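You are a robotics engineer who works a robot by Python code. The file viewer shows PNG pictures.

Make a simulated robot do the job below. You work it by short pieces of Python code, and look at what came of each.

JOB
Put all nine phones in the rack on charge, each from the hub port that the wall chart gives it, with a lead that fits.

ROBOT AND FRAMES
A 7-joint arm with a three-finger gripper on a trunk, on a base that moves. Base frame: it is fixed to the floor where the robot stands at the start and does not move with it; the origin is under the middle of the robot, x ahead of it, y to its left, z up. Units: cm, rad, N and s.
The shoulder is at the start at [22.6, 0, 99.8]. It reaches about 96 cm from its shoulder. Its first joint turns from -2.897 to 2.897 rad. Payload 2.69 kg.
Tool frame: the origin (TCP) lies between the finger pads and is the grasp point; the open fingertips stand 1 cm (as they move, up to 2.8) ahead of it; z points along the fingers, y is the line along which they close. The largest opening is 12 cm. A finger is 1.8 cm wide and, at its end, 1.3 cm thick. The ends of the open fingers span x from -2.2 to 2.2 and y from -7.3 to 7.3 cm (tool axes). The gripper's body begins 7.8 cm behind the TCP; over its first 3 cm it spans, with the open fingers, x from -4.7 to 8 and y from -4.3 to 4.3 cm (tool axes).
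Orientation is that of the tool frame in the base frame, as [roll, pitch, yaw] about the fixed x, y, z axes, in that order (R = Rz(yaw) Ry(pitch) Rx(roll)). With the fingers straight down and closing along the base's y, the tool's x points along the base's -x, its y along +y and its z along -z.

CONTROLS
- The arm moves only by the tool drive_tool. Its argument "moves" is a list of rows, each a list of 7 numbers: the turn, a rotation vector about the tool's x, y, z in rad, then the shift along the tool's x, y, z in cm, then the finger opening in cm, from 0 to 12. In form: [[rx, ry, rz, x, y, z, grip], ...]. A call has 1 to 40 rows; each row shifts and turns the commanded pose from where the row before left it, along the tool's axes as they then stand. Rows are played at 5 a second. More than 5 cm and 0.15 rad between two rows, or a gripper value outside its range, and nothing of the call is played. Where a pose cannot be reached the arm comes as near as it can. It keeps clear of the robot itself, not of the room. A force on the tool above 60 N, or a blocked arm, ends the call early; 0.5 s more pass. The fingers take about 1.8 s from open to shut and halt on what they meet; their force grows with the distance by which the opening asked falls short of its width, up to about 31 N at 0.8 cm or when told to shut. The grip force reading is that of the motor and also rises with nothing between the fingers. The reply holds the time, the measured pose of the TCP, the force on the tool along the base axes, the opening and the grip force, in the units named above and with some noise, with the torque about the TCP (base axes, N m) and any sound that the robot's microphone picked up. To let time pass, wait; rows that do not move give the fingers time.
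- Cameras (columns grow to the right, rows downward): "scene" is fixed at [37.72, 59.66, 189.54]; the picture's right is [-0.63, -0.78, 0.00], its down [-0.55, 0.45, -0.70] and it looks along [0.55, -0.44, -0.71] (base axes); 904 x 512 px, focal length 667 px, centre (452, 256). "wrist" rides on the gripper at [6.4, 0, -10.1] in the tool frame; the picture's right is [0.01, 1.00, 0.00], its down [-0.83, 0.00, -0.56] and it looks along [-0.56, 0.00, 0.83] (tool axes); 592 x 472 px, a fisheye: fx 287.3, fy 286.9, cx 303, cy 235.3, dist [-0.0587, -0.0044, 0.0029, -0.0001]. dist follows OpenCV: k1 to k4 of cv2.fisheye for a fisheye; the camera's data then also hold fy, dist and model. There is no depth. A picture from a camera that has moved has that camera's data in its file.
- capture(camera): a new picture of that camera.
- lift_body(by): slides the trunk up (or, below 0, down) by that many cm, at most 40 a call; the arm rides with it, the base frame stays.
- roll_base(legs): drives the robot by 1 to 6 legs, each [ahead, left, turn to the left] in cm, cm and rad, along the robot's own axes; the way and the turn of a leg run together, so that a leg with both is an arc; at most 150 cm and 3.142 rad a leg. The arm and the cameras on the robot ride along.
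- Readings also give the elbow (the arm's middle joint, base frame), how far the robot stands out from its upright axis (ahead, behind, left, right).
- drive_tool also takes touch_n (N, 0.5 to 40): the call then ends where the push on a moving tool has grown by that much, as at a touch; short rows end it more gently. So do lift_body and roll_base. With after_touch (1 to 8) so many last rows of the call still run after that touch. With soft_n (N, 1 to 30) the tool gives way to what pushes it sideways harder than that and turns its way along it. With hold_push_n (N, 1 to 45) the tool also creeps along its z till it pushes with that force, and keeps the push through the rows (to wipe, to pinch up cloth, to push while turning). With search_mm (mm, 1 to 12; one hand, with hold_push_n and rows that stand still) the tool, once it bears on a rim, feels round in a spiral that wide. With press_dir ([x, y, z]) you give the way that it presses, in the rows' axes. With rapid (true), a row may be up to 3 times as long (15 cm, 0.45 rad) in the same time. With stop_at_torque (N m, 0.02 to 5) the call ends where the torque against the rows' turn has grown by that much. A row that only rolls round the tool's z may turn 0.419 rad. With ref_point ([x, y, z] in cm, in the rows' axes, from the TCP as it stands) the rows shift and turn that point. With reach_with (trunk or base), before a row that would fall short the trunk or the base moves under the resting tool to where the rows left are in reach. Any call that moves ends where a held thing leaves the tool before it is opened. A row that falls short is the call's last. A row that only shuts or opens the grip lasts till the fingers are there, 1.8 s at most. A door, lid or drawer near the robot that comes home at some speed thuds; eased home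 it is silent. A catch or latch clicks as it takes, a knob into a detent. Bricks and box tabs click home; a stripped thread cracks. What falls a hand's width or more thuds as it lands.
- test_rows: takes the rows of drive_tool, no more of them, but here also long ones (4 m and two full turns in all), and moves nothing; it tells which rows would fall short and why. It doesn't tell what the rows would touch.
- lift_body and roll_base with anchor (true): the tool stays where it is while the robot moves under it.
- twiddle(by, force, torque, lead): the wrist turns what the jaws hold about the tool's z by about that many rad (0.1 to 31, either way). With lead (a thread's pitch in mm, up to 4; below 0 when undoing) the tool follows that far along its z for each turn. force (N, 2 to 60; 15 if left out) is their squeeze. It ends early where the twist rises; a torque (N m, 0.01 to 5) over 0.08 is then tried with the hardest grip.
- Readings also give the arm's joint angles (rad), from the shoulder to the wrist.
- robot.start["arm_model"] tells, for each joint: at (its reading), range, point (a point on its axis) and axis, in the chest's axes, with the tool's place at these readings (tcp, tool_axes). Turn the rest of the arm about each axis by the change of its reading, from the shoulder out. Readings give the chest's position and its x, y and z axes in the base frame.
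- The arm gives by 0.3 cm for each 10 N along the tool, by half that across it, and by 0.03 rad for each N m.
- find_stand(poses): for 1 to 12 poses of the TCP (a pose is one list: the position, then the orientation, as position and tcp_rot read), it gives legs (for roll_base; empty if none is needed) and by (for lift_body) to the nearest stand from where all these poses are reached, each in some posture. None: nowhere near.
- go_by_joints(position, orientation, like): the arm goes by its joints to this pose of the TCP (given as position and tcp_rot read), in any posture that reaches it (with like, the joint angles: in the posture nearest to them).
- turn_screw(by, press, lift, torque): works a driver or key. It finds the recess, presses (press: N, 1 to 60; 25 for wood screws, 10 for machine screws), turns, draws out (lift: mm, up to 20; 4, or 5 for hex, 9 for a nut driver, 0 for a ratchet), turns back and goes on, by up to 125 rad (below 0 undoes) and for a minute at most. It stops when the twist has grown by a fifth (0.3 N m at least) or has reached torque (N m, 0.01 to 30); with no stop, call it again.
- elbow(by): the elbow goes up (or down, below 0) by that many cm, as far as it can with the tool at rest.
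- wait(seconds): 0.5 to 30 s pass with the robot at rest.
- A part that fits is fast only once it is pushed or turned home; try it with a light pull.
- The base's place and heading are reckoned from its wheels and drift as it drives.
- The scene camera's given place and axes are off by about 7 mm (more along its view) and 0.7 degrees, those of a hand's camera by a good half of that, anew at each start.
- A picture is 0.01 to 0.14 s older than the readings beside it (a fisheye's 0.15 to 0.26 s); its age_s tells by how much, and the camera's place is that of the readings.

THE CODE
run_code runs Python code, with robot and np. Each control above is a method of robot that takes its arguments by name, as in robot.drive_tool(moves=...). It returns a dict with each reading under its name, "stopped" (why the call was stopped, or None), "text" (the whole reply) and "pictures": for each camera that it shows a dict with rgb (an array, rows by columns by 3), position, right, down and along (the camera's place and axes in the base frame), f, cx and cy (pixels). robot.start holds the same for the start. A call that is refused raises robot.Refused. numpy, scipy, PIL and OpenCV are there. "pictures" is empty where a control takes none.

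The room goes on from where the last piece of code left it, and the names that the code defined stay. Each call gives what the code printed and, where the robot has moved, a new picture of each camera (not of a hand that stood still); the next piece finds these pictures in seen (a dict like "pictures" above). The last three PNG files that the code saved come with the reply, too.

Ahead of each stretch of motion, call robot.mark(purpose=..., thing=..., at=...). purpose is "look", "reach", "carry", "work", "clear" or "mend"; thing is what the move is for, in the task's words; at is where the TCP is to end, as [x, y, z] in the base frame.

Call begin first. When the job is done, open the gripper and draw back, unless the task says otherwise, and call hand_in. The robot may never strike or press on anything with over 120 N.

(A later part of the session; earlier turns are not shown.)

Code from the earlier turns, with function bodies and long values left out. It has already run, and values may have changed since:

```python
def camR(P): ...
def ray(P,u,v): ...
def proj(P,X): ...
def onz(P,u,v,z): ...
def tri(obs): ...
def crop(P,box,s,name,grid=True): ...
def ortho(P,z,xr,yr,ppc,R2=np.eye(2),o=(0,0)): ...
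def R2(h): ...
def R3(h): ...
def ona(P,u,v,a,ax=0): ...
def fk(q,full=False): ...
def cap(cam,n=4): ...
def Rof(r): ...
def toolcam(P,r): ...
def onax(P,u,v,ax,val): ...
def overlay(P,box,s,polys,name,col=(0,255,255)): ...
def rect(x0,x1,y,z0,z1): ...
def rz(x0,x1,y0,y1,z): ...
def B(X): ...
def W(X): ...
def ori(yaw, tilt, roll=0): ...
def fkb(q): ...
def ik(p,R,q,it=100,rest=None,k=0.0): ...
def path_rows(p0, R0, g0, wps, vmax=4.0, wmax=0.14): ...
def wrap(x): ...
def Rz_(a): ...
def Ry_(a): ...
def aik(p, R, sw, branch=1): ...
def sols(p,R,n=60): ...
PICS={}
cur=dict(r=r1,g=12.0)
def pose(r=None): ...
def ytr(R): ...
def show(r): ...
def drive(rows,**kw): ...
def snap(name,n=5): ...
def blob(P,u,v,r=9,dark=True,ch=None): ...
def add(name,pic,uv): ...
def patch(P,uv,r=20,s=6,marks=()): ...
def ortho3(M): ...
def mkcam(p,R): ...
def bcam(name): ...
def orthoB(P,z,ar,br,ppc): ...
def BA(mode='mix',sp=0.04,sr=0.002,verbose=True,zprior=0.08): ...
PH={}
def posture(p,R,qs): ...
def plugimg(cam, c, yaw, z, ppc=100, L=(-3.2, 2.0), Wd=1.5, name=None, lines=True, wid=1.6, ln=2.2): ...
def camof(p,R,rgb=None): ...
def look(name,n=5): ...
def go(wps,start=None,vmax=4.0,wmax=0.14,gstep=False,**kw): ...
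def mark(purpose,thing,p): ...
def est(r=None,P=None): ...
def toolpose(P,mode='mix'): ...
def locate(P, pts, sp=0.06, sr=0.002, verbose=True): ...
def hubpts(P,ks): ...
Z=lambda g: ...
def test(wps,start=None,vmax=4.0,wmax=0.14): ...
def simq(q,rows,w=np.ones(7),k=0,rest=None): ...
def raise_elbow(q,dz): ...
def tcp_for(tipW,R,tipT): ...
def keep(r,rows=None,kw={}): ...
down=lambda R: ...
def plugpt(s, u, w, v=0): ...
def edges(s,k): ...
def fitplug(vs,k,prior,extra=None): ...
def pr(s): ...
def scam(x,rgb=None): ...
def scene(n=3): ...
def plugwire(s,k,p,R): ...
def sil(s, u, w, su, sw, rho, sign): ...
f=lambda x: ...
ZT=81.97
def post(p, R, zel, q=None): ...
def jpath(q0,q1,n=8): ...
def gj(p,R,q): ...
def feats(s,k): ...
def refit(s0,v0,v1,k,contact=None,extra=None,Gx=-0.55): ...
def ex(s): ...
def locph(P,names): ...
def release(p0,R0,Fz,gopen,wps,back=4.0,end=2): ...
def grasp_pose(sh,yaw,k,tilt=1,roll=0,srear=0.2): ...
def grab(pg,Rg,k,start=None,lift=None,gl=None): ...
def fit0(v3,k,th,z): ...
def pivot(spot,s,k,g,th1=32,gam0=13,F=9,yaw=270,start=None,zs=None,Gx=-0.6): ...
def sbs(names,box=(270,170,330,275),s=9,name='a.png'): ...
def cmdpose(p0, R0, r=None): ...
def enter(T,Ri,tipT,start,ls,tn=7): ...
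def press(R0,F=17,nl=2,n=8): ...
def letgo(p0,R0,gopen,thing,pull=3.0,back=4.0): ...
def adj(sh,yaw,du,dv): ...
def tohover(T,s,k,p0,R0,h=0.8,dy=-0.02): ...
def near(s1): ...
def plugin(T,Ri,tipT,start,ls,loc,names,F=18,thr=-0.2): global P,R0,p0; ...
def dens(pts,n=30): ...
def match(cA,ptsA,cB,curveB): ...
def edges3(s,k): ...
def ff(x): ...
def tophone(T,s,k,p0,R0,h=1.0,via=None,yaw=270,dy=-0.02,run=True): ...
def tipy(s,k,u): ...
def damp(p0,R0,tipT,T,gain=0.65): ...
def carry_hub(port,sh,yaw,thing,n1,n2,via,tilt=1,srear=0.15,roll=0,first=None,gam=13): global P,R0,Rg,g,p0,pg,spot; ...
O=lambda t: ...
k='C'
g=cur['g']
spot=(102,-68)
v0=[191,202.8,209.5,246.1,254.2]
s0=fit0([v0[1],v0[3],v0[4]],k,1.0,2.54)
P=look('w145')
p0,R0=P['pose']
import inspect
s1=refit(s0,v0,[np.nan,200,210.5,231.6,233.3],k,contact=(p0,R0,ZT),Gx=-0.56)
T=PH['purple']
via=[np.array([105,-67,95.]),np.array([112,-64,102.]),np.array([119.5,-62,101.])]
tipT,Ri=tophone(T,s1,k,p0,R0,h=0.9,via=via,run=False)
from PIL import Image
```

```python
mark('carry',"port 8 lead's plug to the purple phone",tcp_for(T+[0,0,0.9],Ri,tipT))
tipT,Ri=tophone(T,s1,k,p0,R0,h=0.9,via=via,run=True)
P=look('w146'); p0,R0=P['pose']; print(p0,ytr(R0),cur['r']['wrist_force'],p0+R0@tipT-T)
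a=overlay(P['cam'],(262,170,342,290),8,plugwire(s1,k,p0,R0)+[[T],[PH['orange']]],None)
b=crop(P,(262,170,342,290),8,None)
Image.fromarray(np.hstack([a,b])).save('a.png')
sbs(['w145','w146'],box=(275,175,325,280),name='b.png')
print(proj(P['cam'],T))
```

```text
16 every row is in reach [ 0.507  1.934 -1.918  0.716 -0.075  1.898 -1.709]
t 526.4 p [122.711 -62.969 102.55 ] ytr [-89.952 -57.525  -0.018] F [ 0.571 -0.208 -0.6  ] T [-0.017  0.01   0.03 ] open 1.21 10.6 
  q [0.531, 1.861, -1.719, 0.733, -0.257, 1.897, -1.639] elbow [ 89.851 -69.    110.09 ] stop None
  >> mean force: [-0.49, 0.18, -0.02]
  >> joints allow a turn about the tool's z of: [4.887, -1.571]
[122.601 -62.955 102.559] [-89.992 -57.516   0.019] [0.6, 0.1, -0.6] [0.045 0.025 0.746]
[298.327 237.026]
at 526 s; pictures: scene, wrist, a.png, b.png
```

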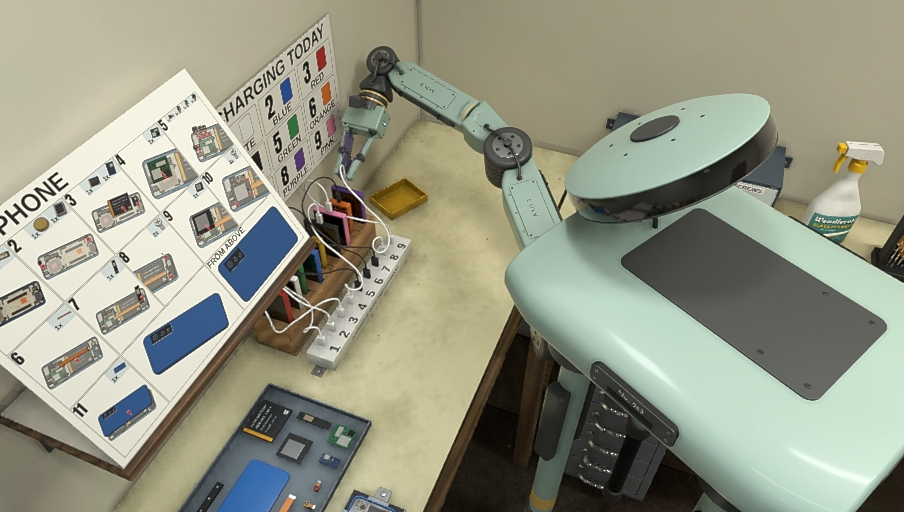

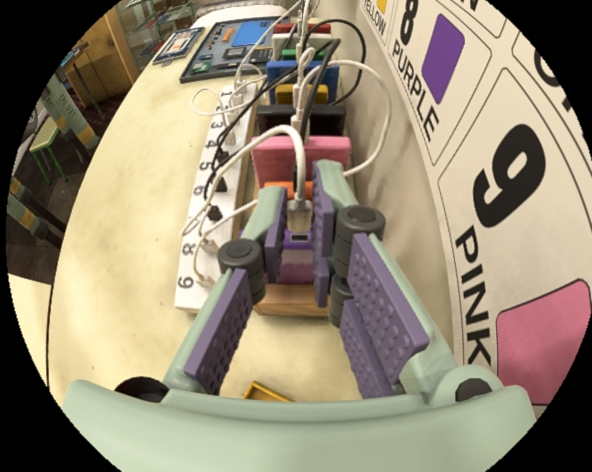

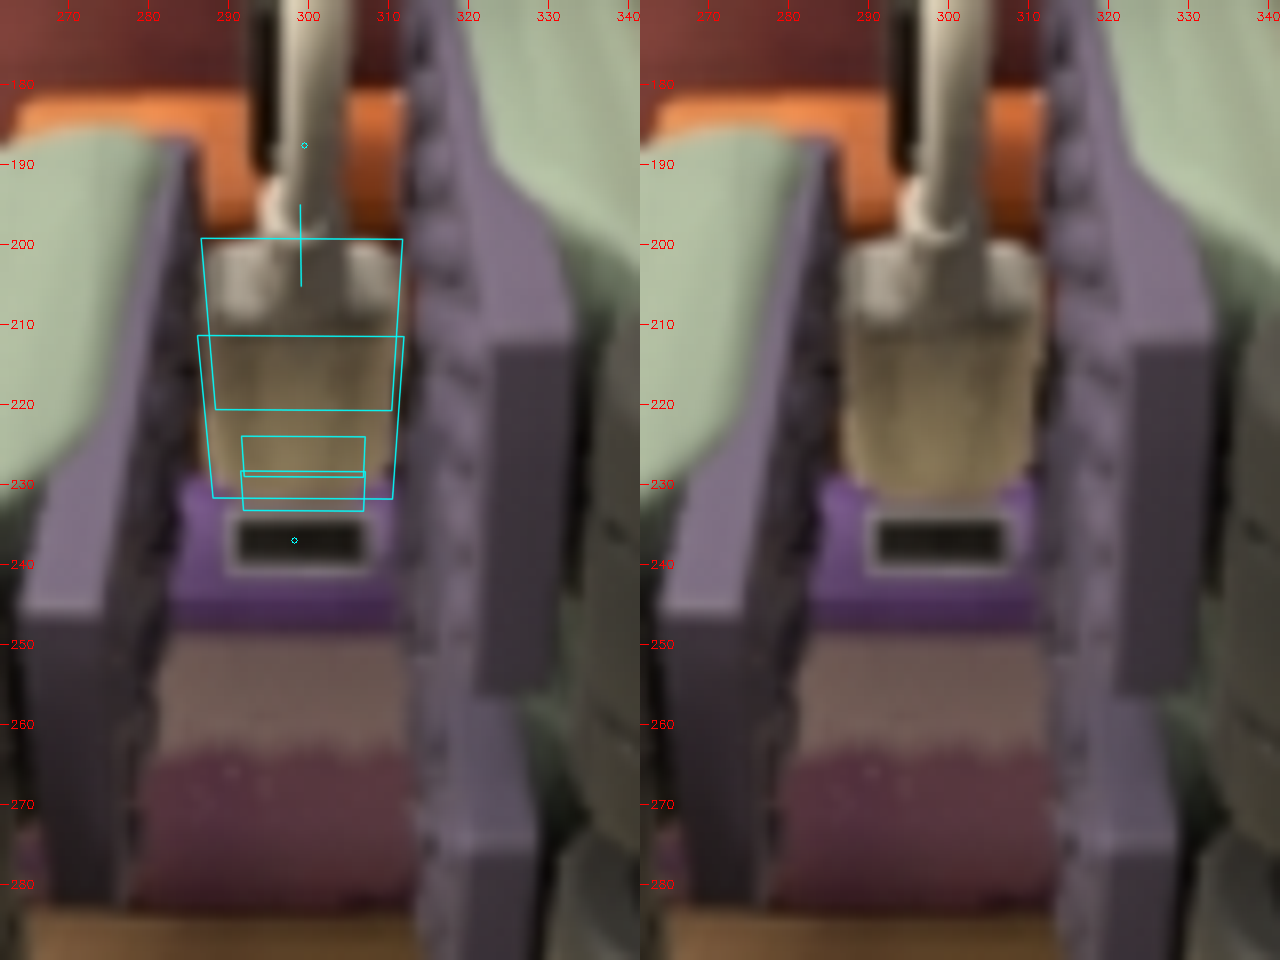

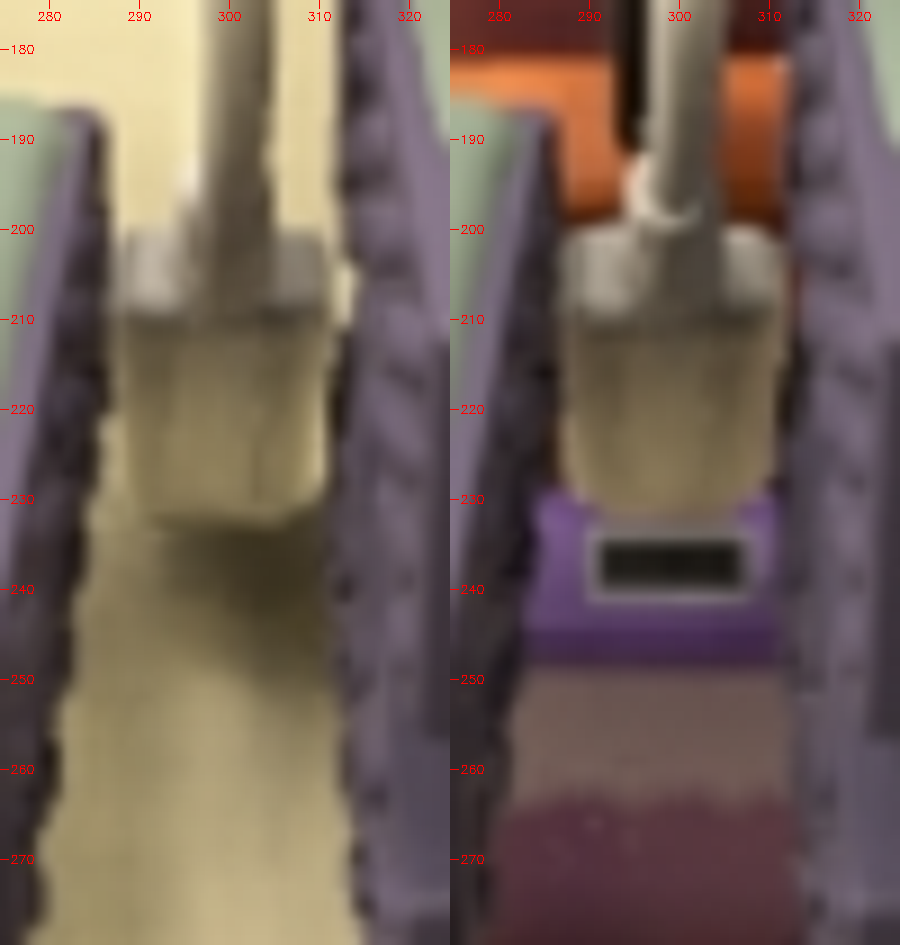

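```python
uv=blob(P,299,237.2,r=11); print(uv)
g=P['rgb'].mean(2)
print(np.round(g[228:246,297:302].mean(1)))
print(np.round(g[236:239,286:313].mean(0)))
for y in (204,216,224,228): print(y,np.round(g[y-1:y+2,283:316].mean(0)).astype(int))
print(np.round(g[194:214,290:293].mean(1)),np.round(g[194:214,306:309].mean(1)))
print(feats(s1,k)+np.array(v0)-feats(s0,k))
s2=refit(s0,v0,[np.nan,199.7,210.5,231.7,233.3],k,extra=near(s1),Gx=-0.56)
pe,Re=P['pose']
p0,R0=locate(P,[(T,uv,0.2)],sp=0.1)
tipT=plugpt(s2,0.65,0)+[0,tipy(s2,k,299.3),0]; print(tipT,p0+R0@tipT-T)
```

```text
[299.319 237.26 ]
[111. 109. 107. 105. 102. 103. 100.  54.  26.  24.  28.  44.  79. 113.  94.  83.  79.  68.]
[102. 103. 102. 104. 113.  85.  40.  30.  31.  30.  29.  29.  27.  24.  24.  25.  26.  26.  24.  24.  37.  70.  97. 107.  95.  76.  66.]
204 [ 51  42  39  55  87 115 123 147 160 158 149 138 127 118  99  79  65  65  66  68  68  71  93 120 133 138 134 121 107  83  64  73  80]
216 [46 36 27 36 66 88 84 78 75 72 73 80 85 86 86 85 85 85 85 84 78 75 72 73 79 86 93 94 72 48 35 47 76]
224 [ 43  38  33  45  89 120 113 104  97  94  98 102 104 107 107 106 105 104 102 100  94  93  93  95 100 103 103  96  68  59  68  74  78]
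228 [ 38  44  48  56  83 111 125 116 108 104 104 104 107 112 113 113 111 108 105 102  99 101 103 104 107 111 103  78  53  51  64  71  77]
[113.  97.  86.  70.  50.  67. 126. 164. 158. 157. 155. 154. 154. 152. 137. 113.  89.  71.  65.  71.] [ 61.  53.  50.  47.  42.  59. 122. 158. 146. 137. 130. 123. 116. 103.  85.  66.  55.  59.  68.  76.]
[198.85  199.757 211.278 231.3   233.547]
plug [-1.806  3.357 31.598] res [-0.172  1.003 -1.324  1.041  1.283 -0.367 -0.042  0.262] slip [ 0.257  0.    -0.073] corner above shoulder 0.02 off axis 0.79
locate d [-0.056  0.012  0.006] [0.001 0.006 0.002] px [-0.013 -0.003] 
  pose [122.545 -62.943 102.565] [-89.99  -57.517   0.013]
[-2.359 -0.005  3.697] [0.003 0.037 0.741]
at 526 s; pictures: none, as the robot has not moved
```

```python
tipT=plugpt(s2,0.65,0)+[0,tipy(s2,k,298.8),0]
mark('work',"port 8 lead's plug into the purple phone",tcp_for(T+[0,0,-0.63],Ri,tipT))
r=enter(T,Ri,tipT,damp(p0,R0,tipT,T),0.63)
P=look('w147'); pe1,R0=P['pose']; p0=pe1+(PICS['w146']['pose'][0]-pe)
print(p0,ytr(R0),cur['r']['wrist_force'],p0+R0@tipT-T)
sbs(['w146','w147'],box=(275,175,325,280),name='b.png')
```

```text
t 529.8 p [122.523 -63.058 101.43 ] ytr [-89.953 -58.556   0.018] F [ 0.333  0.386 -0.1  ] T [0.063 0.01  0.01 ] open 1.21 10.4 
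  q [0.541, 1.838, -1.712, 0.749, -0.262, 1.883, -1.648] elbow [ 89.777 -69.05  108.88 ] stop stopped in row 13: the force on the tool changed by as much as was asked; the commanded pose now lies on the row's line, as far along as the tool got
  >> joints allow a turn about the tool's z of: [4.887, -1.571]
  >> stopped in row 13: the force on the tool changed by as much as was asked; the commanded pose now lies on the row's line, as far along as the tool got
[122.555 -63.038 101.476] [-89.982 -58.472   0.08 ] [0.1, 0.5, -0.1] [-0.01   0.008 -0.317]
at 530 s; pictures: scene, wrist, b.png
```

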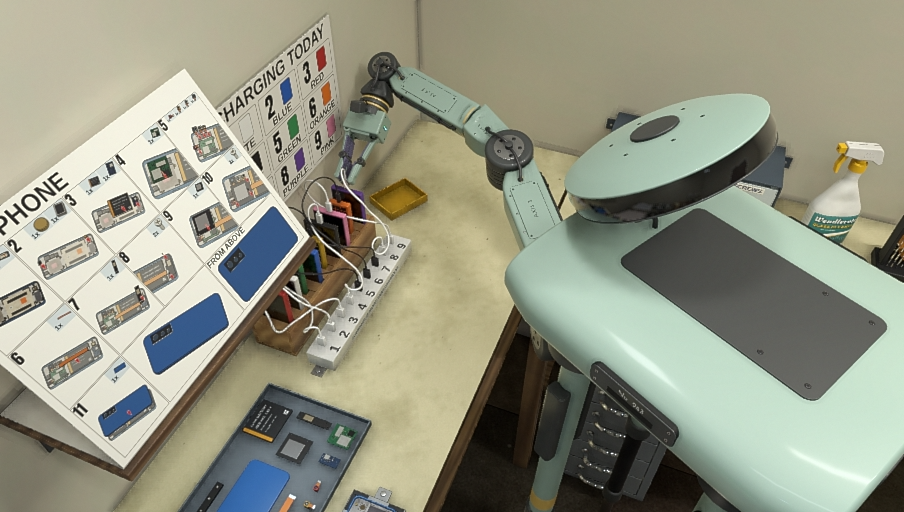

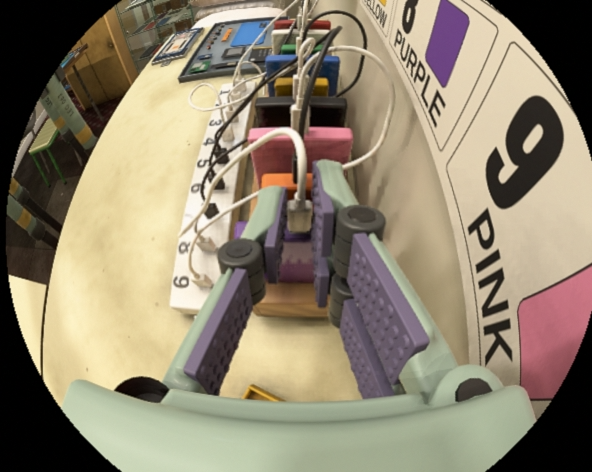

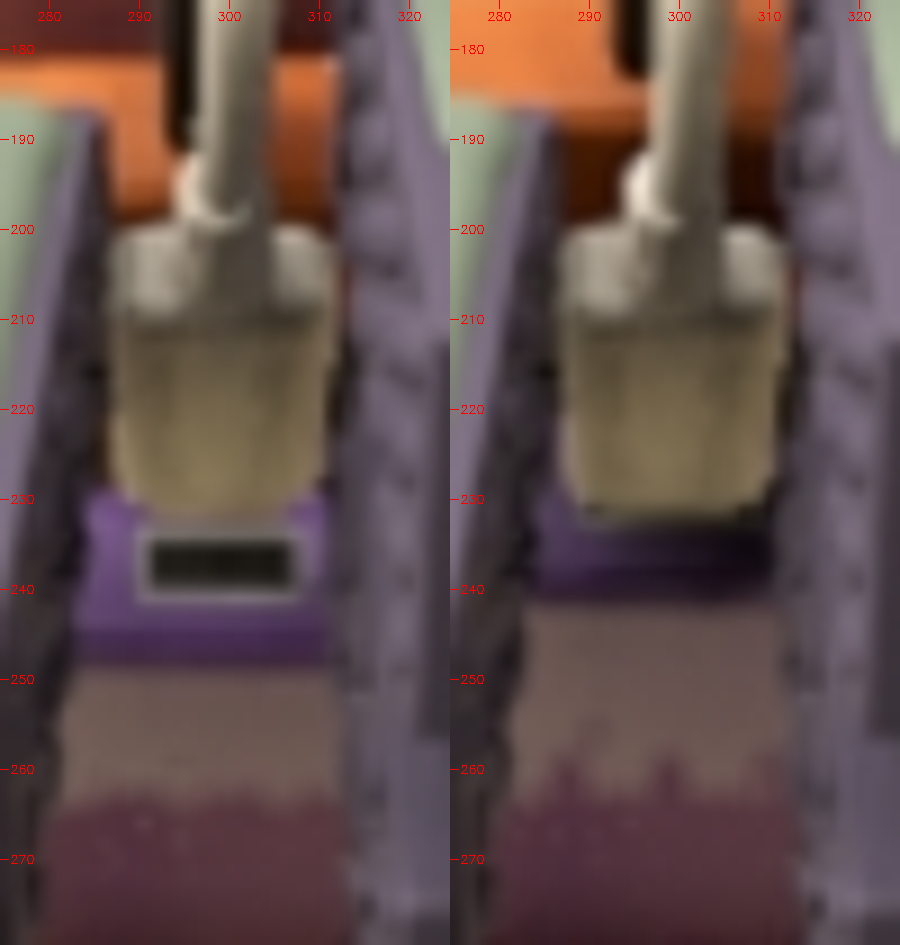

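```python
r=press(R0,17,nl=1,n=8)
print(r['text'])
P=look('w148'); pe1,R0=P['pose']; p0=pe1+(PICS['w146']['pose'][0]-pe)
print(p0,ytr(R0),cur['r']['wrist_force'],p0+R0@tipT-T)
sbs(['w147','w148'],box=(275,175,325,280),name='b.png')
```

```text
t 532.3 p [122.55  -63.234 101.02 ] ytr [-90.092 -58.963   0.549] F [-1.586 -0.366 17.8  ] T [0.3   0.003 0.05 ] open 1.21 30.7 
  q [0.546, 1.824, -1.707, 0.754, -0.265, 1.876, -1.656] elbow [ 89.427 -69.507 108.74 ] stop None
  >> mean force: [1.11, 0.05, 13.78]
  >> joints allow a turn about the tool's z of: [4.887, -1.571]
  >> heard: snap
time: 532.3
position: [137.8, 5.31, 101.02]
tcp_rot: [3.123, -1.029, 2.1]
wrist_force: [-1.2, -1.1, 17.8]
mean force: [1.11, 0.05, 13.78]
torque: [0.26, 0.15, 0.05]
opening: 1.21
grip_force: 30.7
joint angles: [0.546, 1.824, -1.707, 0.754, -0.265, 1.876, -1.656]
elbow: [112.06, -16.46, 108.74]
joints allow a turn about the tool's z of: [4.887, -1.571]
trunk travel left (down, up): [-57.8, 3.5]
robot x, y, heading: [57.9, -0.99, 0.005]
stands out: [95.3, 30.6, 30.6, 30.6]
chest position: [70.16, -1.36, 100.19]
chest axes: [[1.0, 0.0051, 0.0015], [-0.0051, 1.0, 0.0002], [-0.0015, -0.0002, 1.0]]
heard: snap
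[122.56  -63.119 100.977] [-90.066 -58.997   0.517] [-1.2, -1.1, 17.8] [ 0.028 -0.037 -0.799]
at 532 s; pictures: scene, wrist, b.png
```

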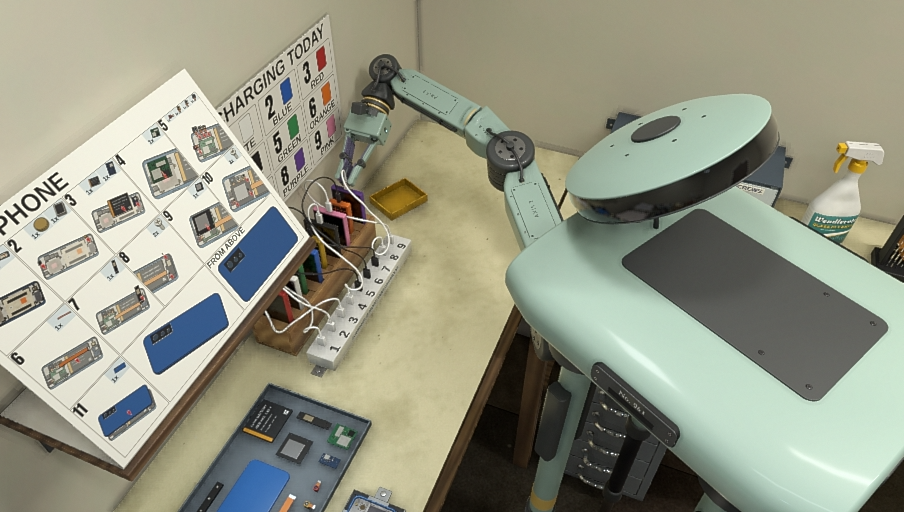

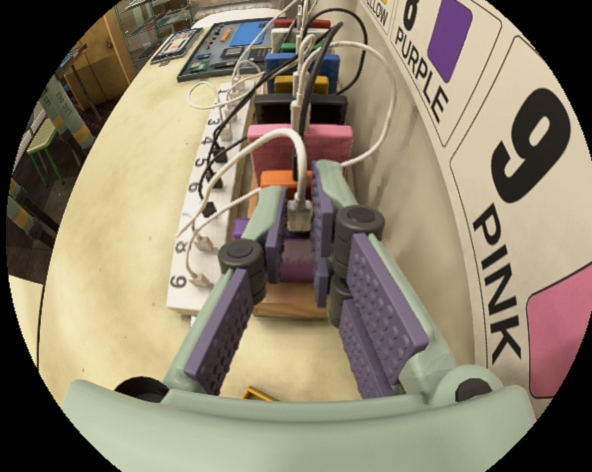

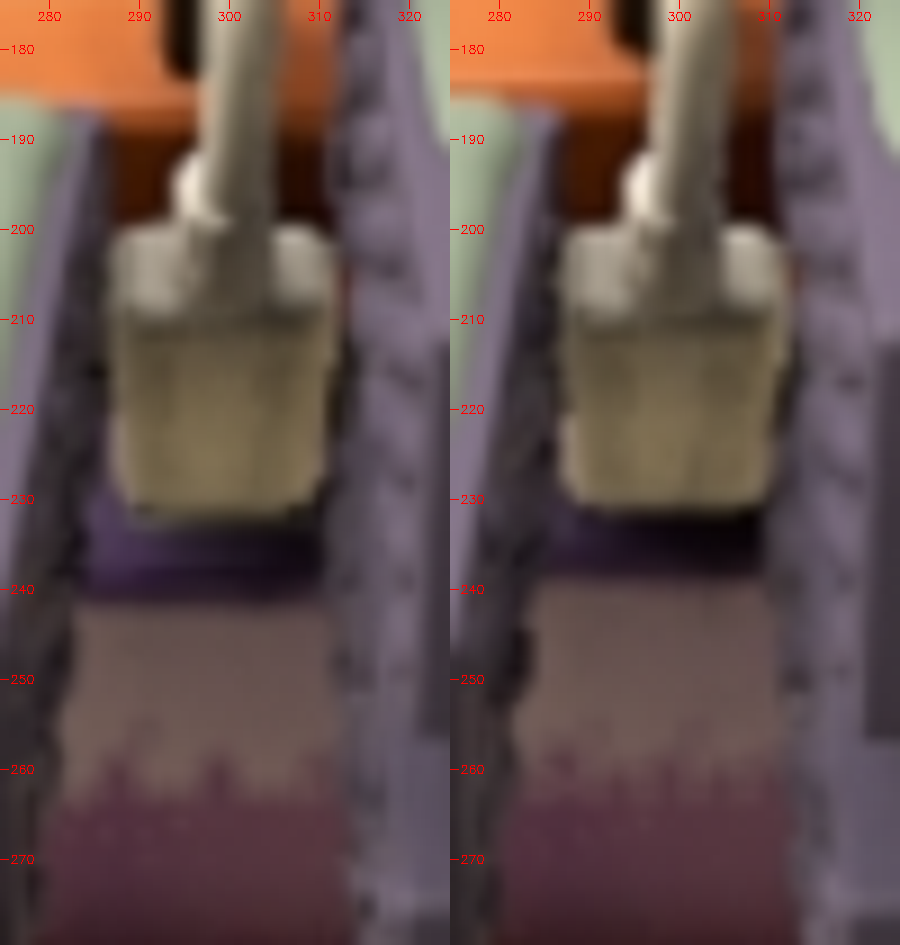

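```python
g=cur['g']; pc,_=cmdpose(p0,R0); top=p0+[0,0,0.03]
rows,_=path_rows(pc,R0,g,[(top,R0,g,0.3)])
end=top-4*R0[:,2]+[0,0,0.5]
for fin,Rf in [([104,-64,104],ori(300,-45)),([102,-60,104],ori(310,-40)),([104,-66,105],ori(285,-50))]:
    wps=[(end,R0,2.3,2),(np.array([116,-68.5,105.]),ori(272,-55),3.5,3.5),(np.array(fin,float),Rf,7,3.5)]
    r2,_=path_rows(top,R0,2.3,wps)
    allr=rows+[Z(2.3)]+r2
    print(len(allr),robot.test_rows(moves=allr)['text']); print(np.round(simq(cur['r']['joint angles'],allr),2)[[3,5,7,-1]])
```

```text
13 would fall short: row 7 (row 7: joint 6 at its end (1 is at the shoulder); short by 0.5 cm and 0.017 rad; another posture of the arm reaches the last pose; with reach_with the robot looks for a place from which the rows are in reach)
[[ 0.54  1.83 -1.7   0.74 -0.26  1.89 -1.65]
 [ 0.45  1.83 -1.72  0.51 -0.27  2.03 -1.67]
 [ 0.55  1.87 -1.7   0.61 -0.28  2.05 -1.68]
 [ 0.92  2.03 -1.58  1.32 -0.4   2.07 -1.96]]
15 would fall short: row 7 (row 7: joint 6 at its end (1 is at the shoulder); short by 0.5 cm and 0.017 rad; another posture of the arm reaches the last pose; with reach_with the robot looks for a place from which the rows are in reach)
[[ 0.54  1.83 -1.7   0.74 -0.26  1.89 -1.65]
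 [ 0.45  1.83 -1.72  0.51 -0.27  2.03 -1.67]
 [ 0.55  1.87 -1.7   0.61 -0.28  2.05 -1.68]
 [ 0.96  2.08 -1.51  1.51 -0.44  2.02 -2.02]]
13 would fall short: row 7 (row 7: joint 6 at its end (1 is at the shoulder); short by 0.5 cm and 0.017 rad; another posture of the arm reaches the last pose; with reach_with the robot looks for a place from which the rows are in reach)
[[ 0.54  1.83 -1.7   0.74 -0.26  1.89 -1.65]
 [ 0.45  1.83 -1.72  0.51 -0.27  2.03 -1.67]
 [ 0.55  1.87 -1.7   0.61 -0.28  2.05 -1.68]
 [ 1.    2.01 -1.59  1.29 -0.29  2.   -1.81]]
at 532 s; pictures: scene, wrist
```

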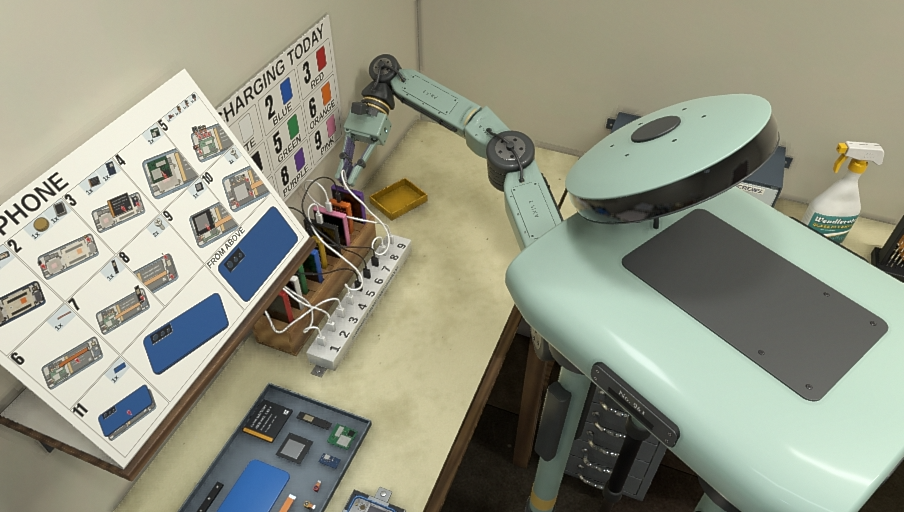

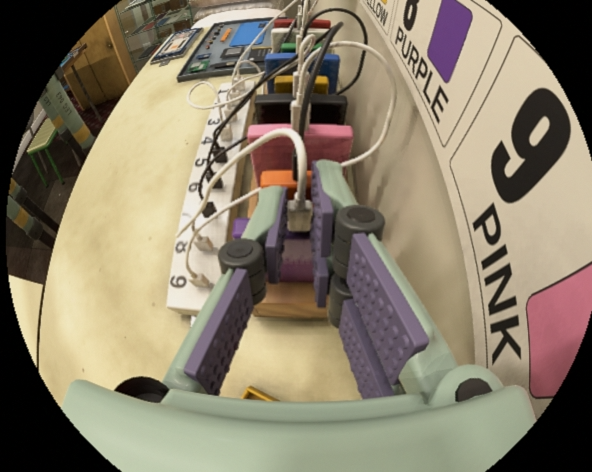

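```python
cands={}
for t1,t2,z2,fin,Rf in [(-62,-63,103.5,[104,-64,102],ori(290,-58)),(-60,-60,103,[104,-63,101],ori(295,-55)),(-59,-58,102.5,[103,-62,100],ori(300,-50)),(-61,-62,103,[102,-62,101],ori(300,-60))]:
    e1=top+[0,-3.4,1.9]
    wps=[(e1,ori(270,t1),2.3,2),(np.array([116,-67.3,z2]),ori(272,t2),3.5,3.5),(np.array(fin,float),Rf,7,3.5)]
    r2,_=path_rows(top,R0,2.3,wps)
    allr=rows+[Z(2.3)]+r2; cands[t1]=(allr,fin)
    print(t1,len(allr),robot.test_rows(moves=allr)['text']); print(np.round(simq(cur['r']['joint angles'],allr),2)[:,5], np.round(simq(cur['r']['joint angles'],allr),2)[-1])
```

```text
-62 12 would fall short: row 6 (row 6: joint 6 at its end (1 is at the shoulder); short by 1.0 cm and 0.017 rad; another posture of the arm reaches the last pose; with reach_with the robot looks for a place from which the rows are in reach)
[1.88 1.88 1.89 1.89 1.99 2.19 1.91 2.09 2.11 2.13 2.15 2.18] [ 0.88  1.53 -1.11  1.32 -0.56  2.18 -1.4 ]
-60 12 would fall short: row 6 (row 6: joint 6 at its end (1 is at the shoulder); short by 0.9 cm and 0.0 rad; another posture of the arm reaches the last pose; with reach_with the robot looks for a place from which the rows are in reach)
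[ 1.88  1.88  1.89  1.89  1.99  2.18  4.06  7.06  4.73 -3.92 -2.61 -2.6 ] [  6.03  -4.34 -26.52  -0.96 -17.79  -2.6   -0.13]
-59 13 would fall short: row 6 (row 6: joint 6 at its end (1 is at the shoulder); short by 0.8 cm and 0.0 rad; another posture of the arm reaches the last pose; with reach_with the robot looks for a place from which the rows are in reach)
[1.88 1.88 1.89 1.89 1.98 2.16 2.01 1.96 1.97 1.98 1.99 2.   2.  ] [ 0.95  1.95 -1.6   1.44 -0.39  2.   -1.92]
-61 13 would fall short: row 6 (row 6: joint 6 at its end (1 is at the shoulder); short by 1.0 cm and 0.017 rad; no clear posture reaches the last pose from here; it does with the base 10.0 cm ahead and 0.0 to the left; it does with the tool turned by [0.175, 0.105, -0.157] rad about the base axes; with reach_with the robot looks for a place from which the rows are in reach)
[1.88 1.88 1.89 1.89 1.99 2.43 2.46 2.59 2.73 2.86 2.99 3.12 3.23] [-0.08  1.39 -2.49 -1.01 -0.25  3.23 -2.61]
at 532 s; pictures: scene, wrist
```

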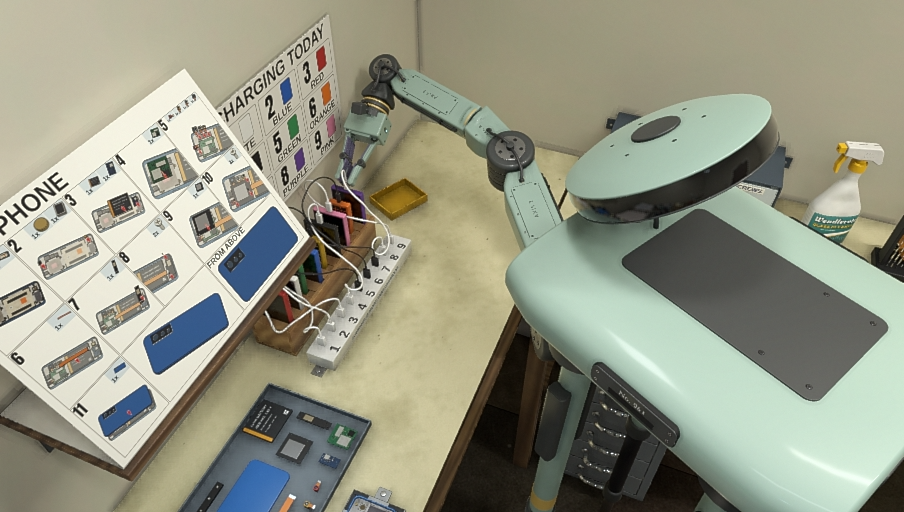

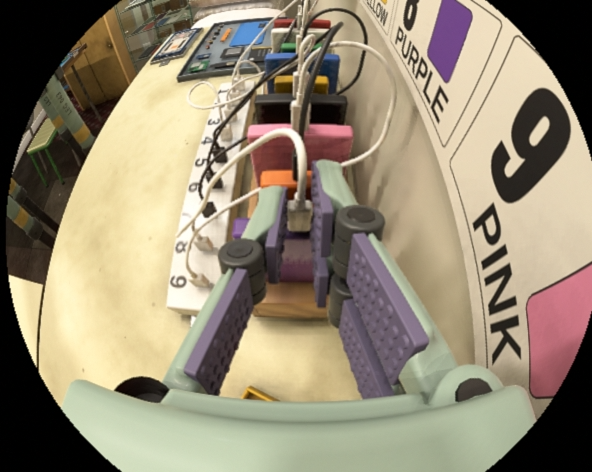

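```python
cands={}
for t1,t2,z2,fin,Rf in [(-55,-48,105.5,[104,-62,104],ori(295,-35)),(-54,-45,106,[103,-60,104],ori(305,-32)),(-53,-42,106,[103,-58,104],ori(315,-30))]:
    e1=top+[0,-3.3,2.6]
    wps=[(e1,ori(270,t1),2.3,2.2),(np.array([116,-67.,z2]),ori(272,t2),3.5,3.5),(np.array(fin,float),Rf,7,3.5)]
    r2,_=path_rows(top,R0,2.3,wps)
    allr=rows+[Z(2.3)]+r2; cands[t1]=(allr,fin)
    print(t1,len(allr),robot.test_rows(moves=allr)['text']); print(np.round(simq(cur['r']['joint angles'],allr),2)[:,5], np.round(simq(cur['r']['joint angles'],allr),2)[-1])
```

```text
-55 12 would fall short: row 6 (row 6: joint 6 at its end (1 is at the shoulder); short by 0.7 cm and 0.017 rad; another posture of the arm reaches the last pose; with reach_with the robot looks for a place from which the rows are in reach)
[1.88 1.88 1.89 1.89 1.98 2.12 2.   1.95 1.93 1.91 1.89 1.88] [ 1.02  2.14 -1.55  1.48 -0.43  1.88 -1.92]
-54 14 would fall short: row 6 (row 6: joint 6 at its end (1 is at the shoulder); short by 0.6 cm and 0.017 rad; another posture of the arm reaches the last pose; with reach_with the robot looks for a place from which the rows are in reach)
[1.88 1.88 1.89 1.89 1.97 2.1  2.01 1.97 1.94 1.93 1.92 1.91 1.9  1.89] [ 1.01  2.17 -1.51  1.56 -0.47  1.89 -2.01]
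-53 15 every row is in reach
[1.88 1.88 1.89 1.89 1.97 2.09 2.   1.96 1.92 1.93 1.93 1.93 1.92 1.92 1.91] [ 0.96  2.18 -1.49  1.6  -0.51  1.91 -2.1 ]
at 532 s; pictures: scene, wrist
```

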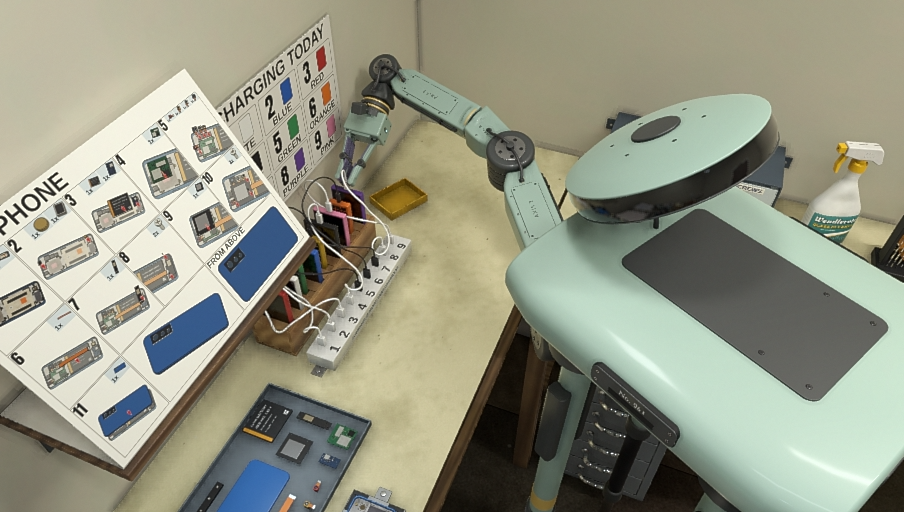

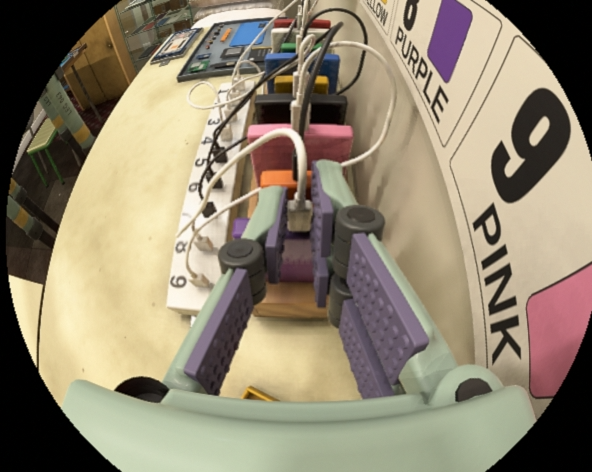

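```python
e1=top+[0,-3.1,2.6]; fin=np.array([100,-62,105.])
wps=[(e1,ori(270,-51),2.3,2.1),(np.array([116,-67.5,106]),ori(272,-42),3.5,3.5),(np.array([107,-67.,106.5]),ori(290,-34),6,3.5),(fin,ori(312,-30),8,3.0)]
r2,_=path_rows(top,R0,2.3,wps)
allr=rows+[Z(2.3)]+r2
t=robot.test_rows(moves=allr)['text']; print(len(allr),t); print(np.round(simq(cur['r']['joint angles'],allr),2)[:,5])
if 'every row' in t:
    mark('clear',"port 8 lead's plug",fin)
    r=drive(allr)
    P=look('w149')
    Image.fromarray(np.clip(P['rgb'],0,255).astype(np.uint8)).resize((1480,1180),Image.BICUBIC).save('a.png')
```

```text
15 every row is in reach
[1.88 1.88 1.89 1.89 1.96 2.06 1.99 1.96 1.94 1.96 1.97 1.98 1.97 1.96 1.96]
t 536.0 p [100.401 -61.848 105.1  ] ytr [-48.258 -29.569  -0.727] F [-0.644 -0.325  1.3  ] T [0.01  0.017 0.01 ] open 7.97 0.1 
  q [1.047, 2.059, -1.365, 1.599, -0.606, 2.011, -2.019] elbow [ 73.181 -72.127 117.83 ] stop None
  >> joints allow a turn about the tool's z of: [5.061, -0.873]
at 536 s; pictures: scene, wrist, a.png
```

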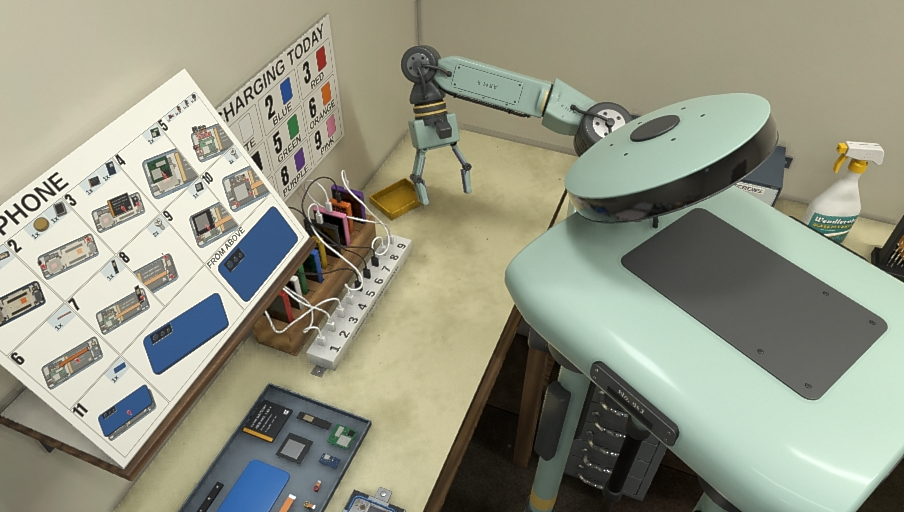

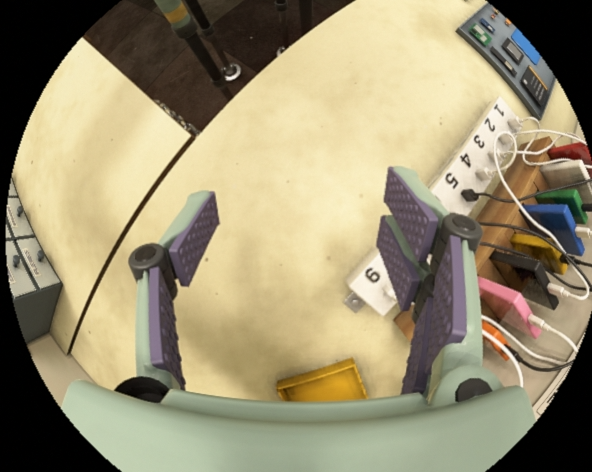

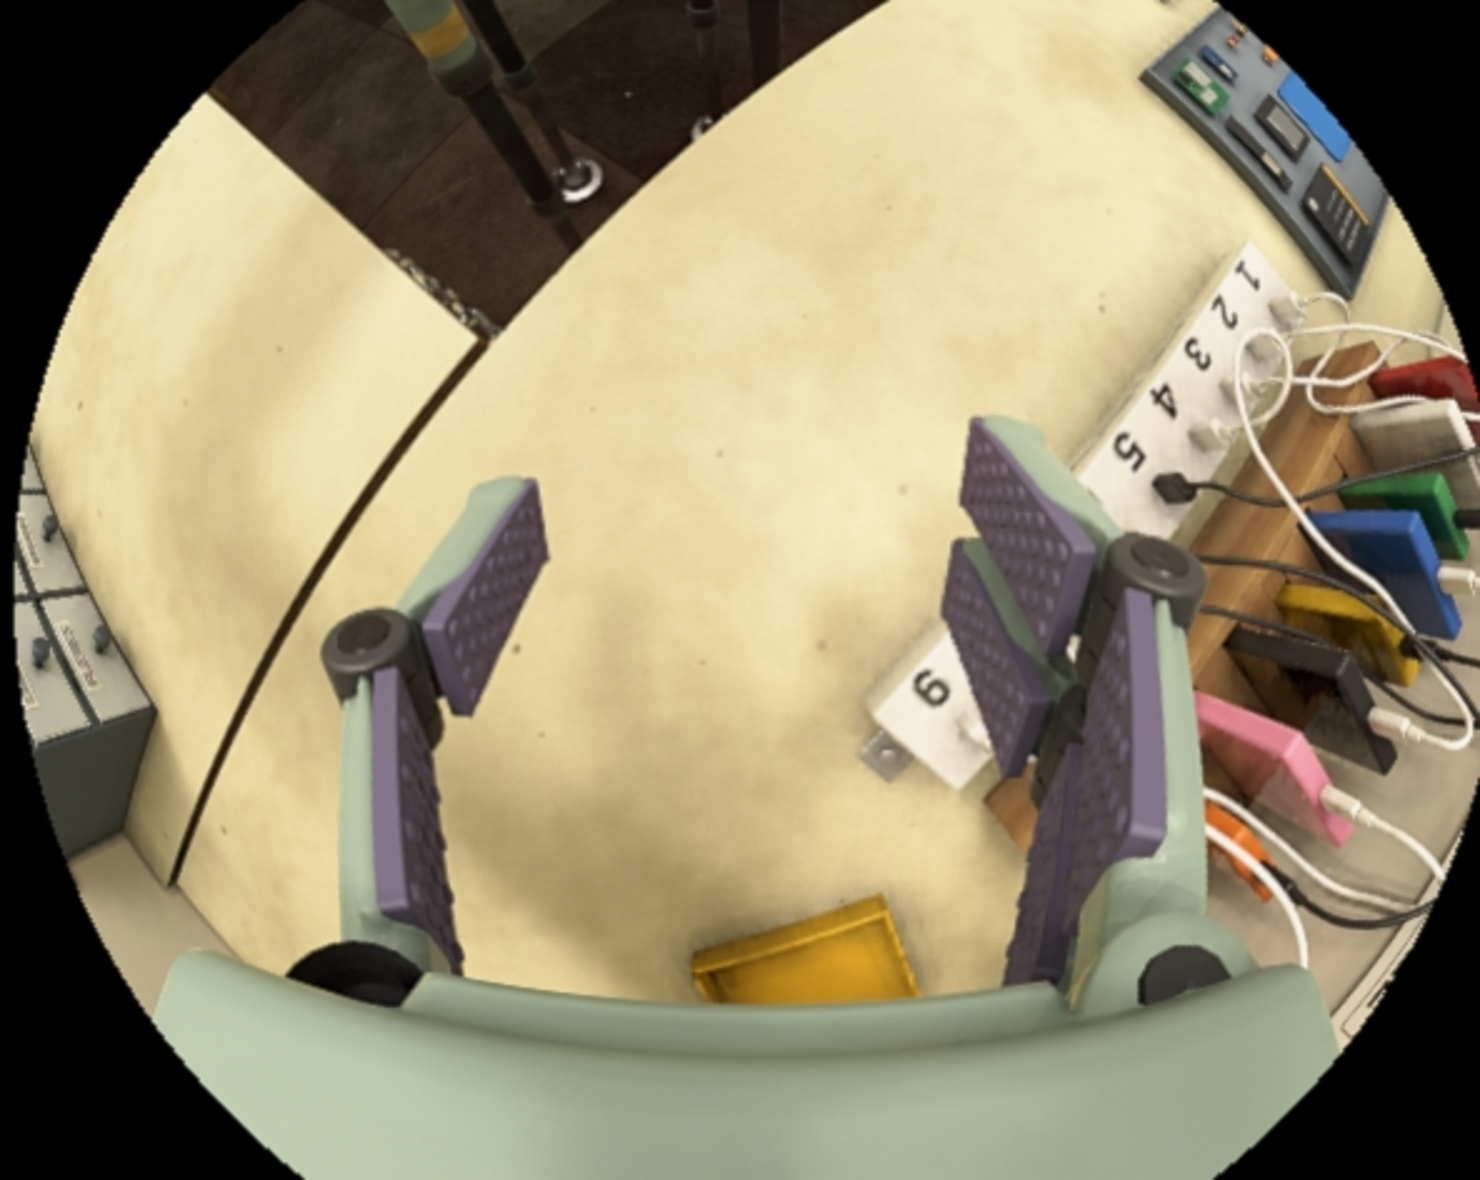

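```python
ims=[robot.capture(camera='scene')['pictures']['scene']['rgb'].astype(float) for _ in range(8)]
S=np.mean(ims,0)
crop(S,(240,150,430,380),6,'a.png',grid=False)
S0=robot.start['pictures']['scene']['rgb']
Image.fromarray(np.vstack([S0,np.clip(S,0,255).astype(np.uint8)])).save('b.png')
crop(P,(440,90,592,400),5,'c.png',grid=False)
```

```text
at 536 s; pictures: a.png, b.png, c.png
```

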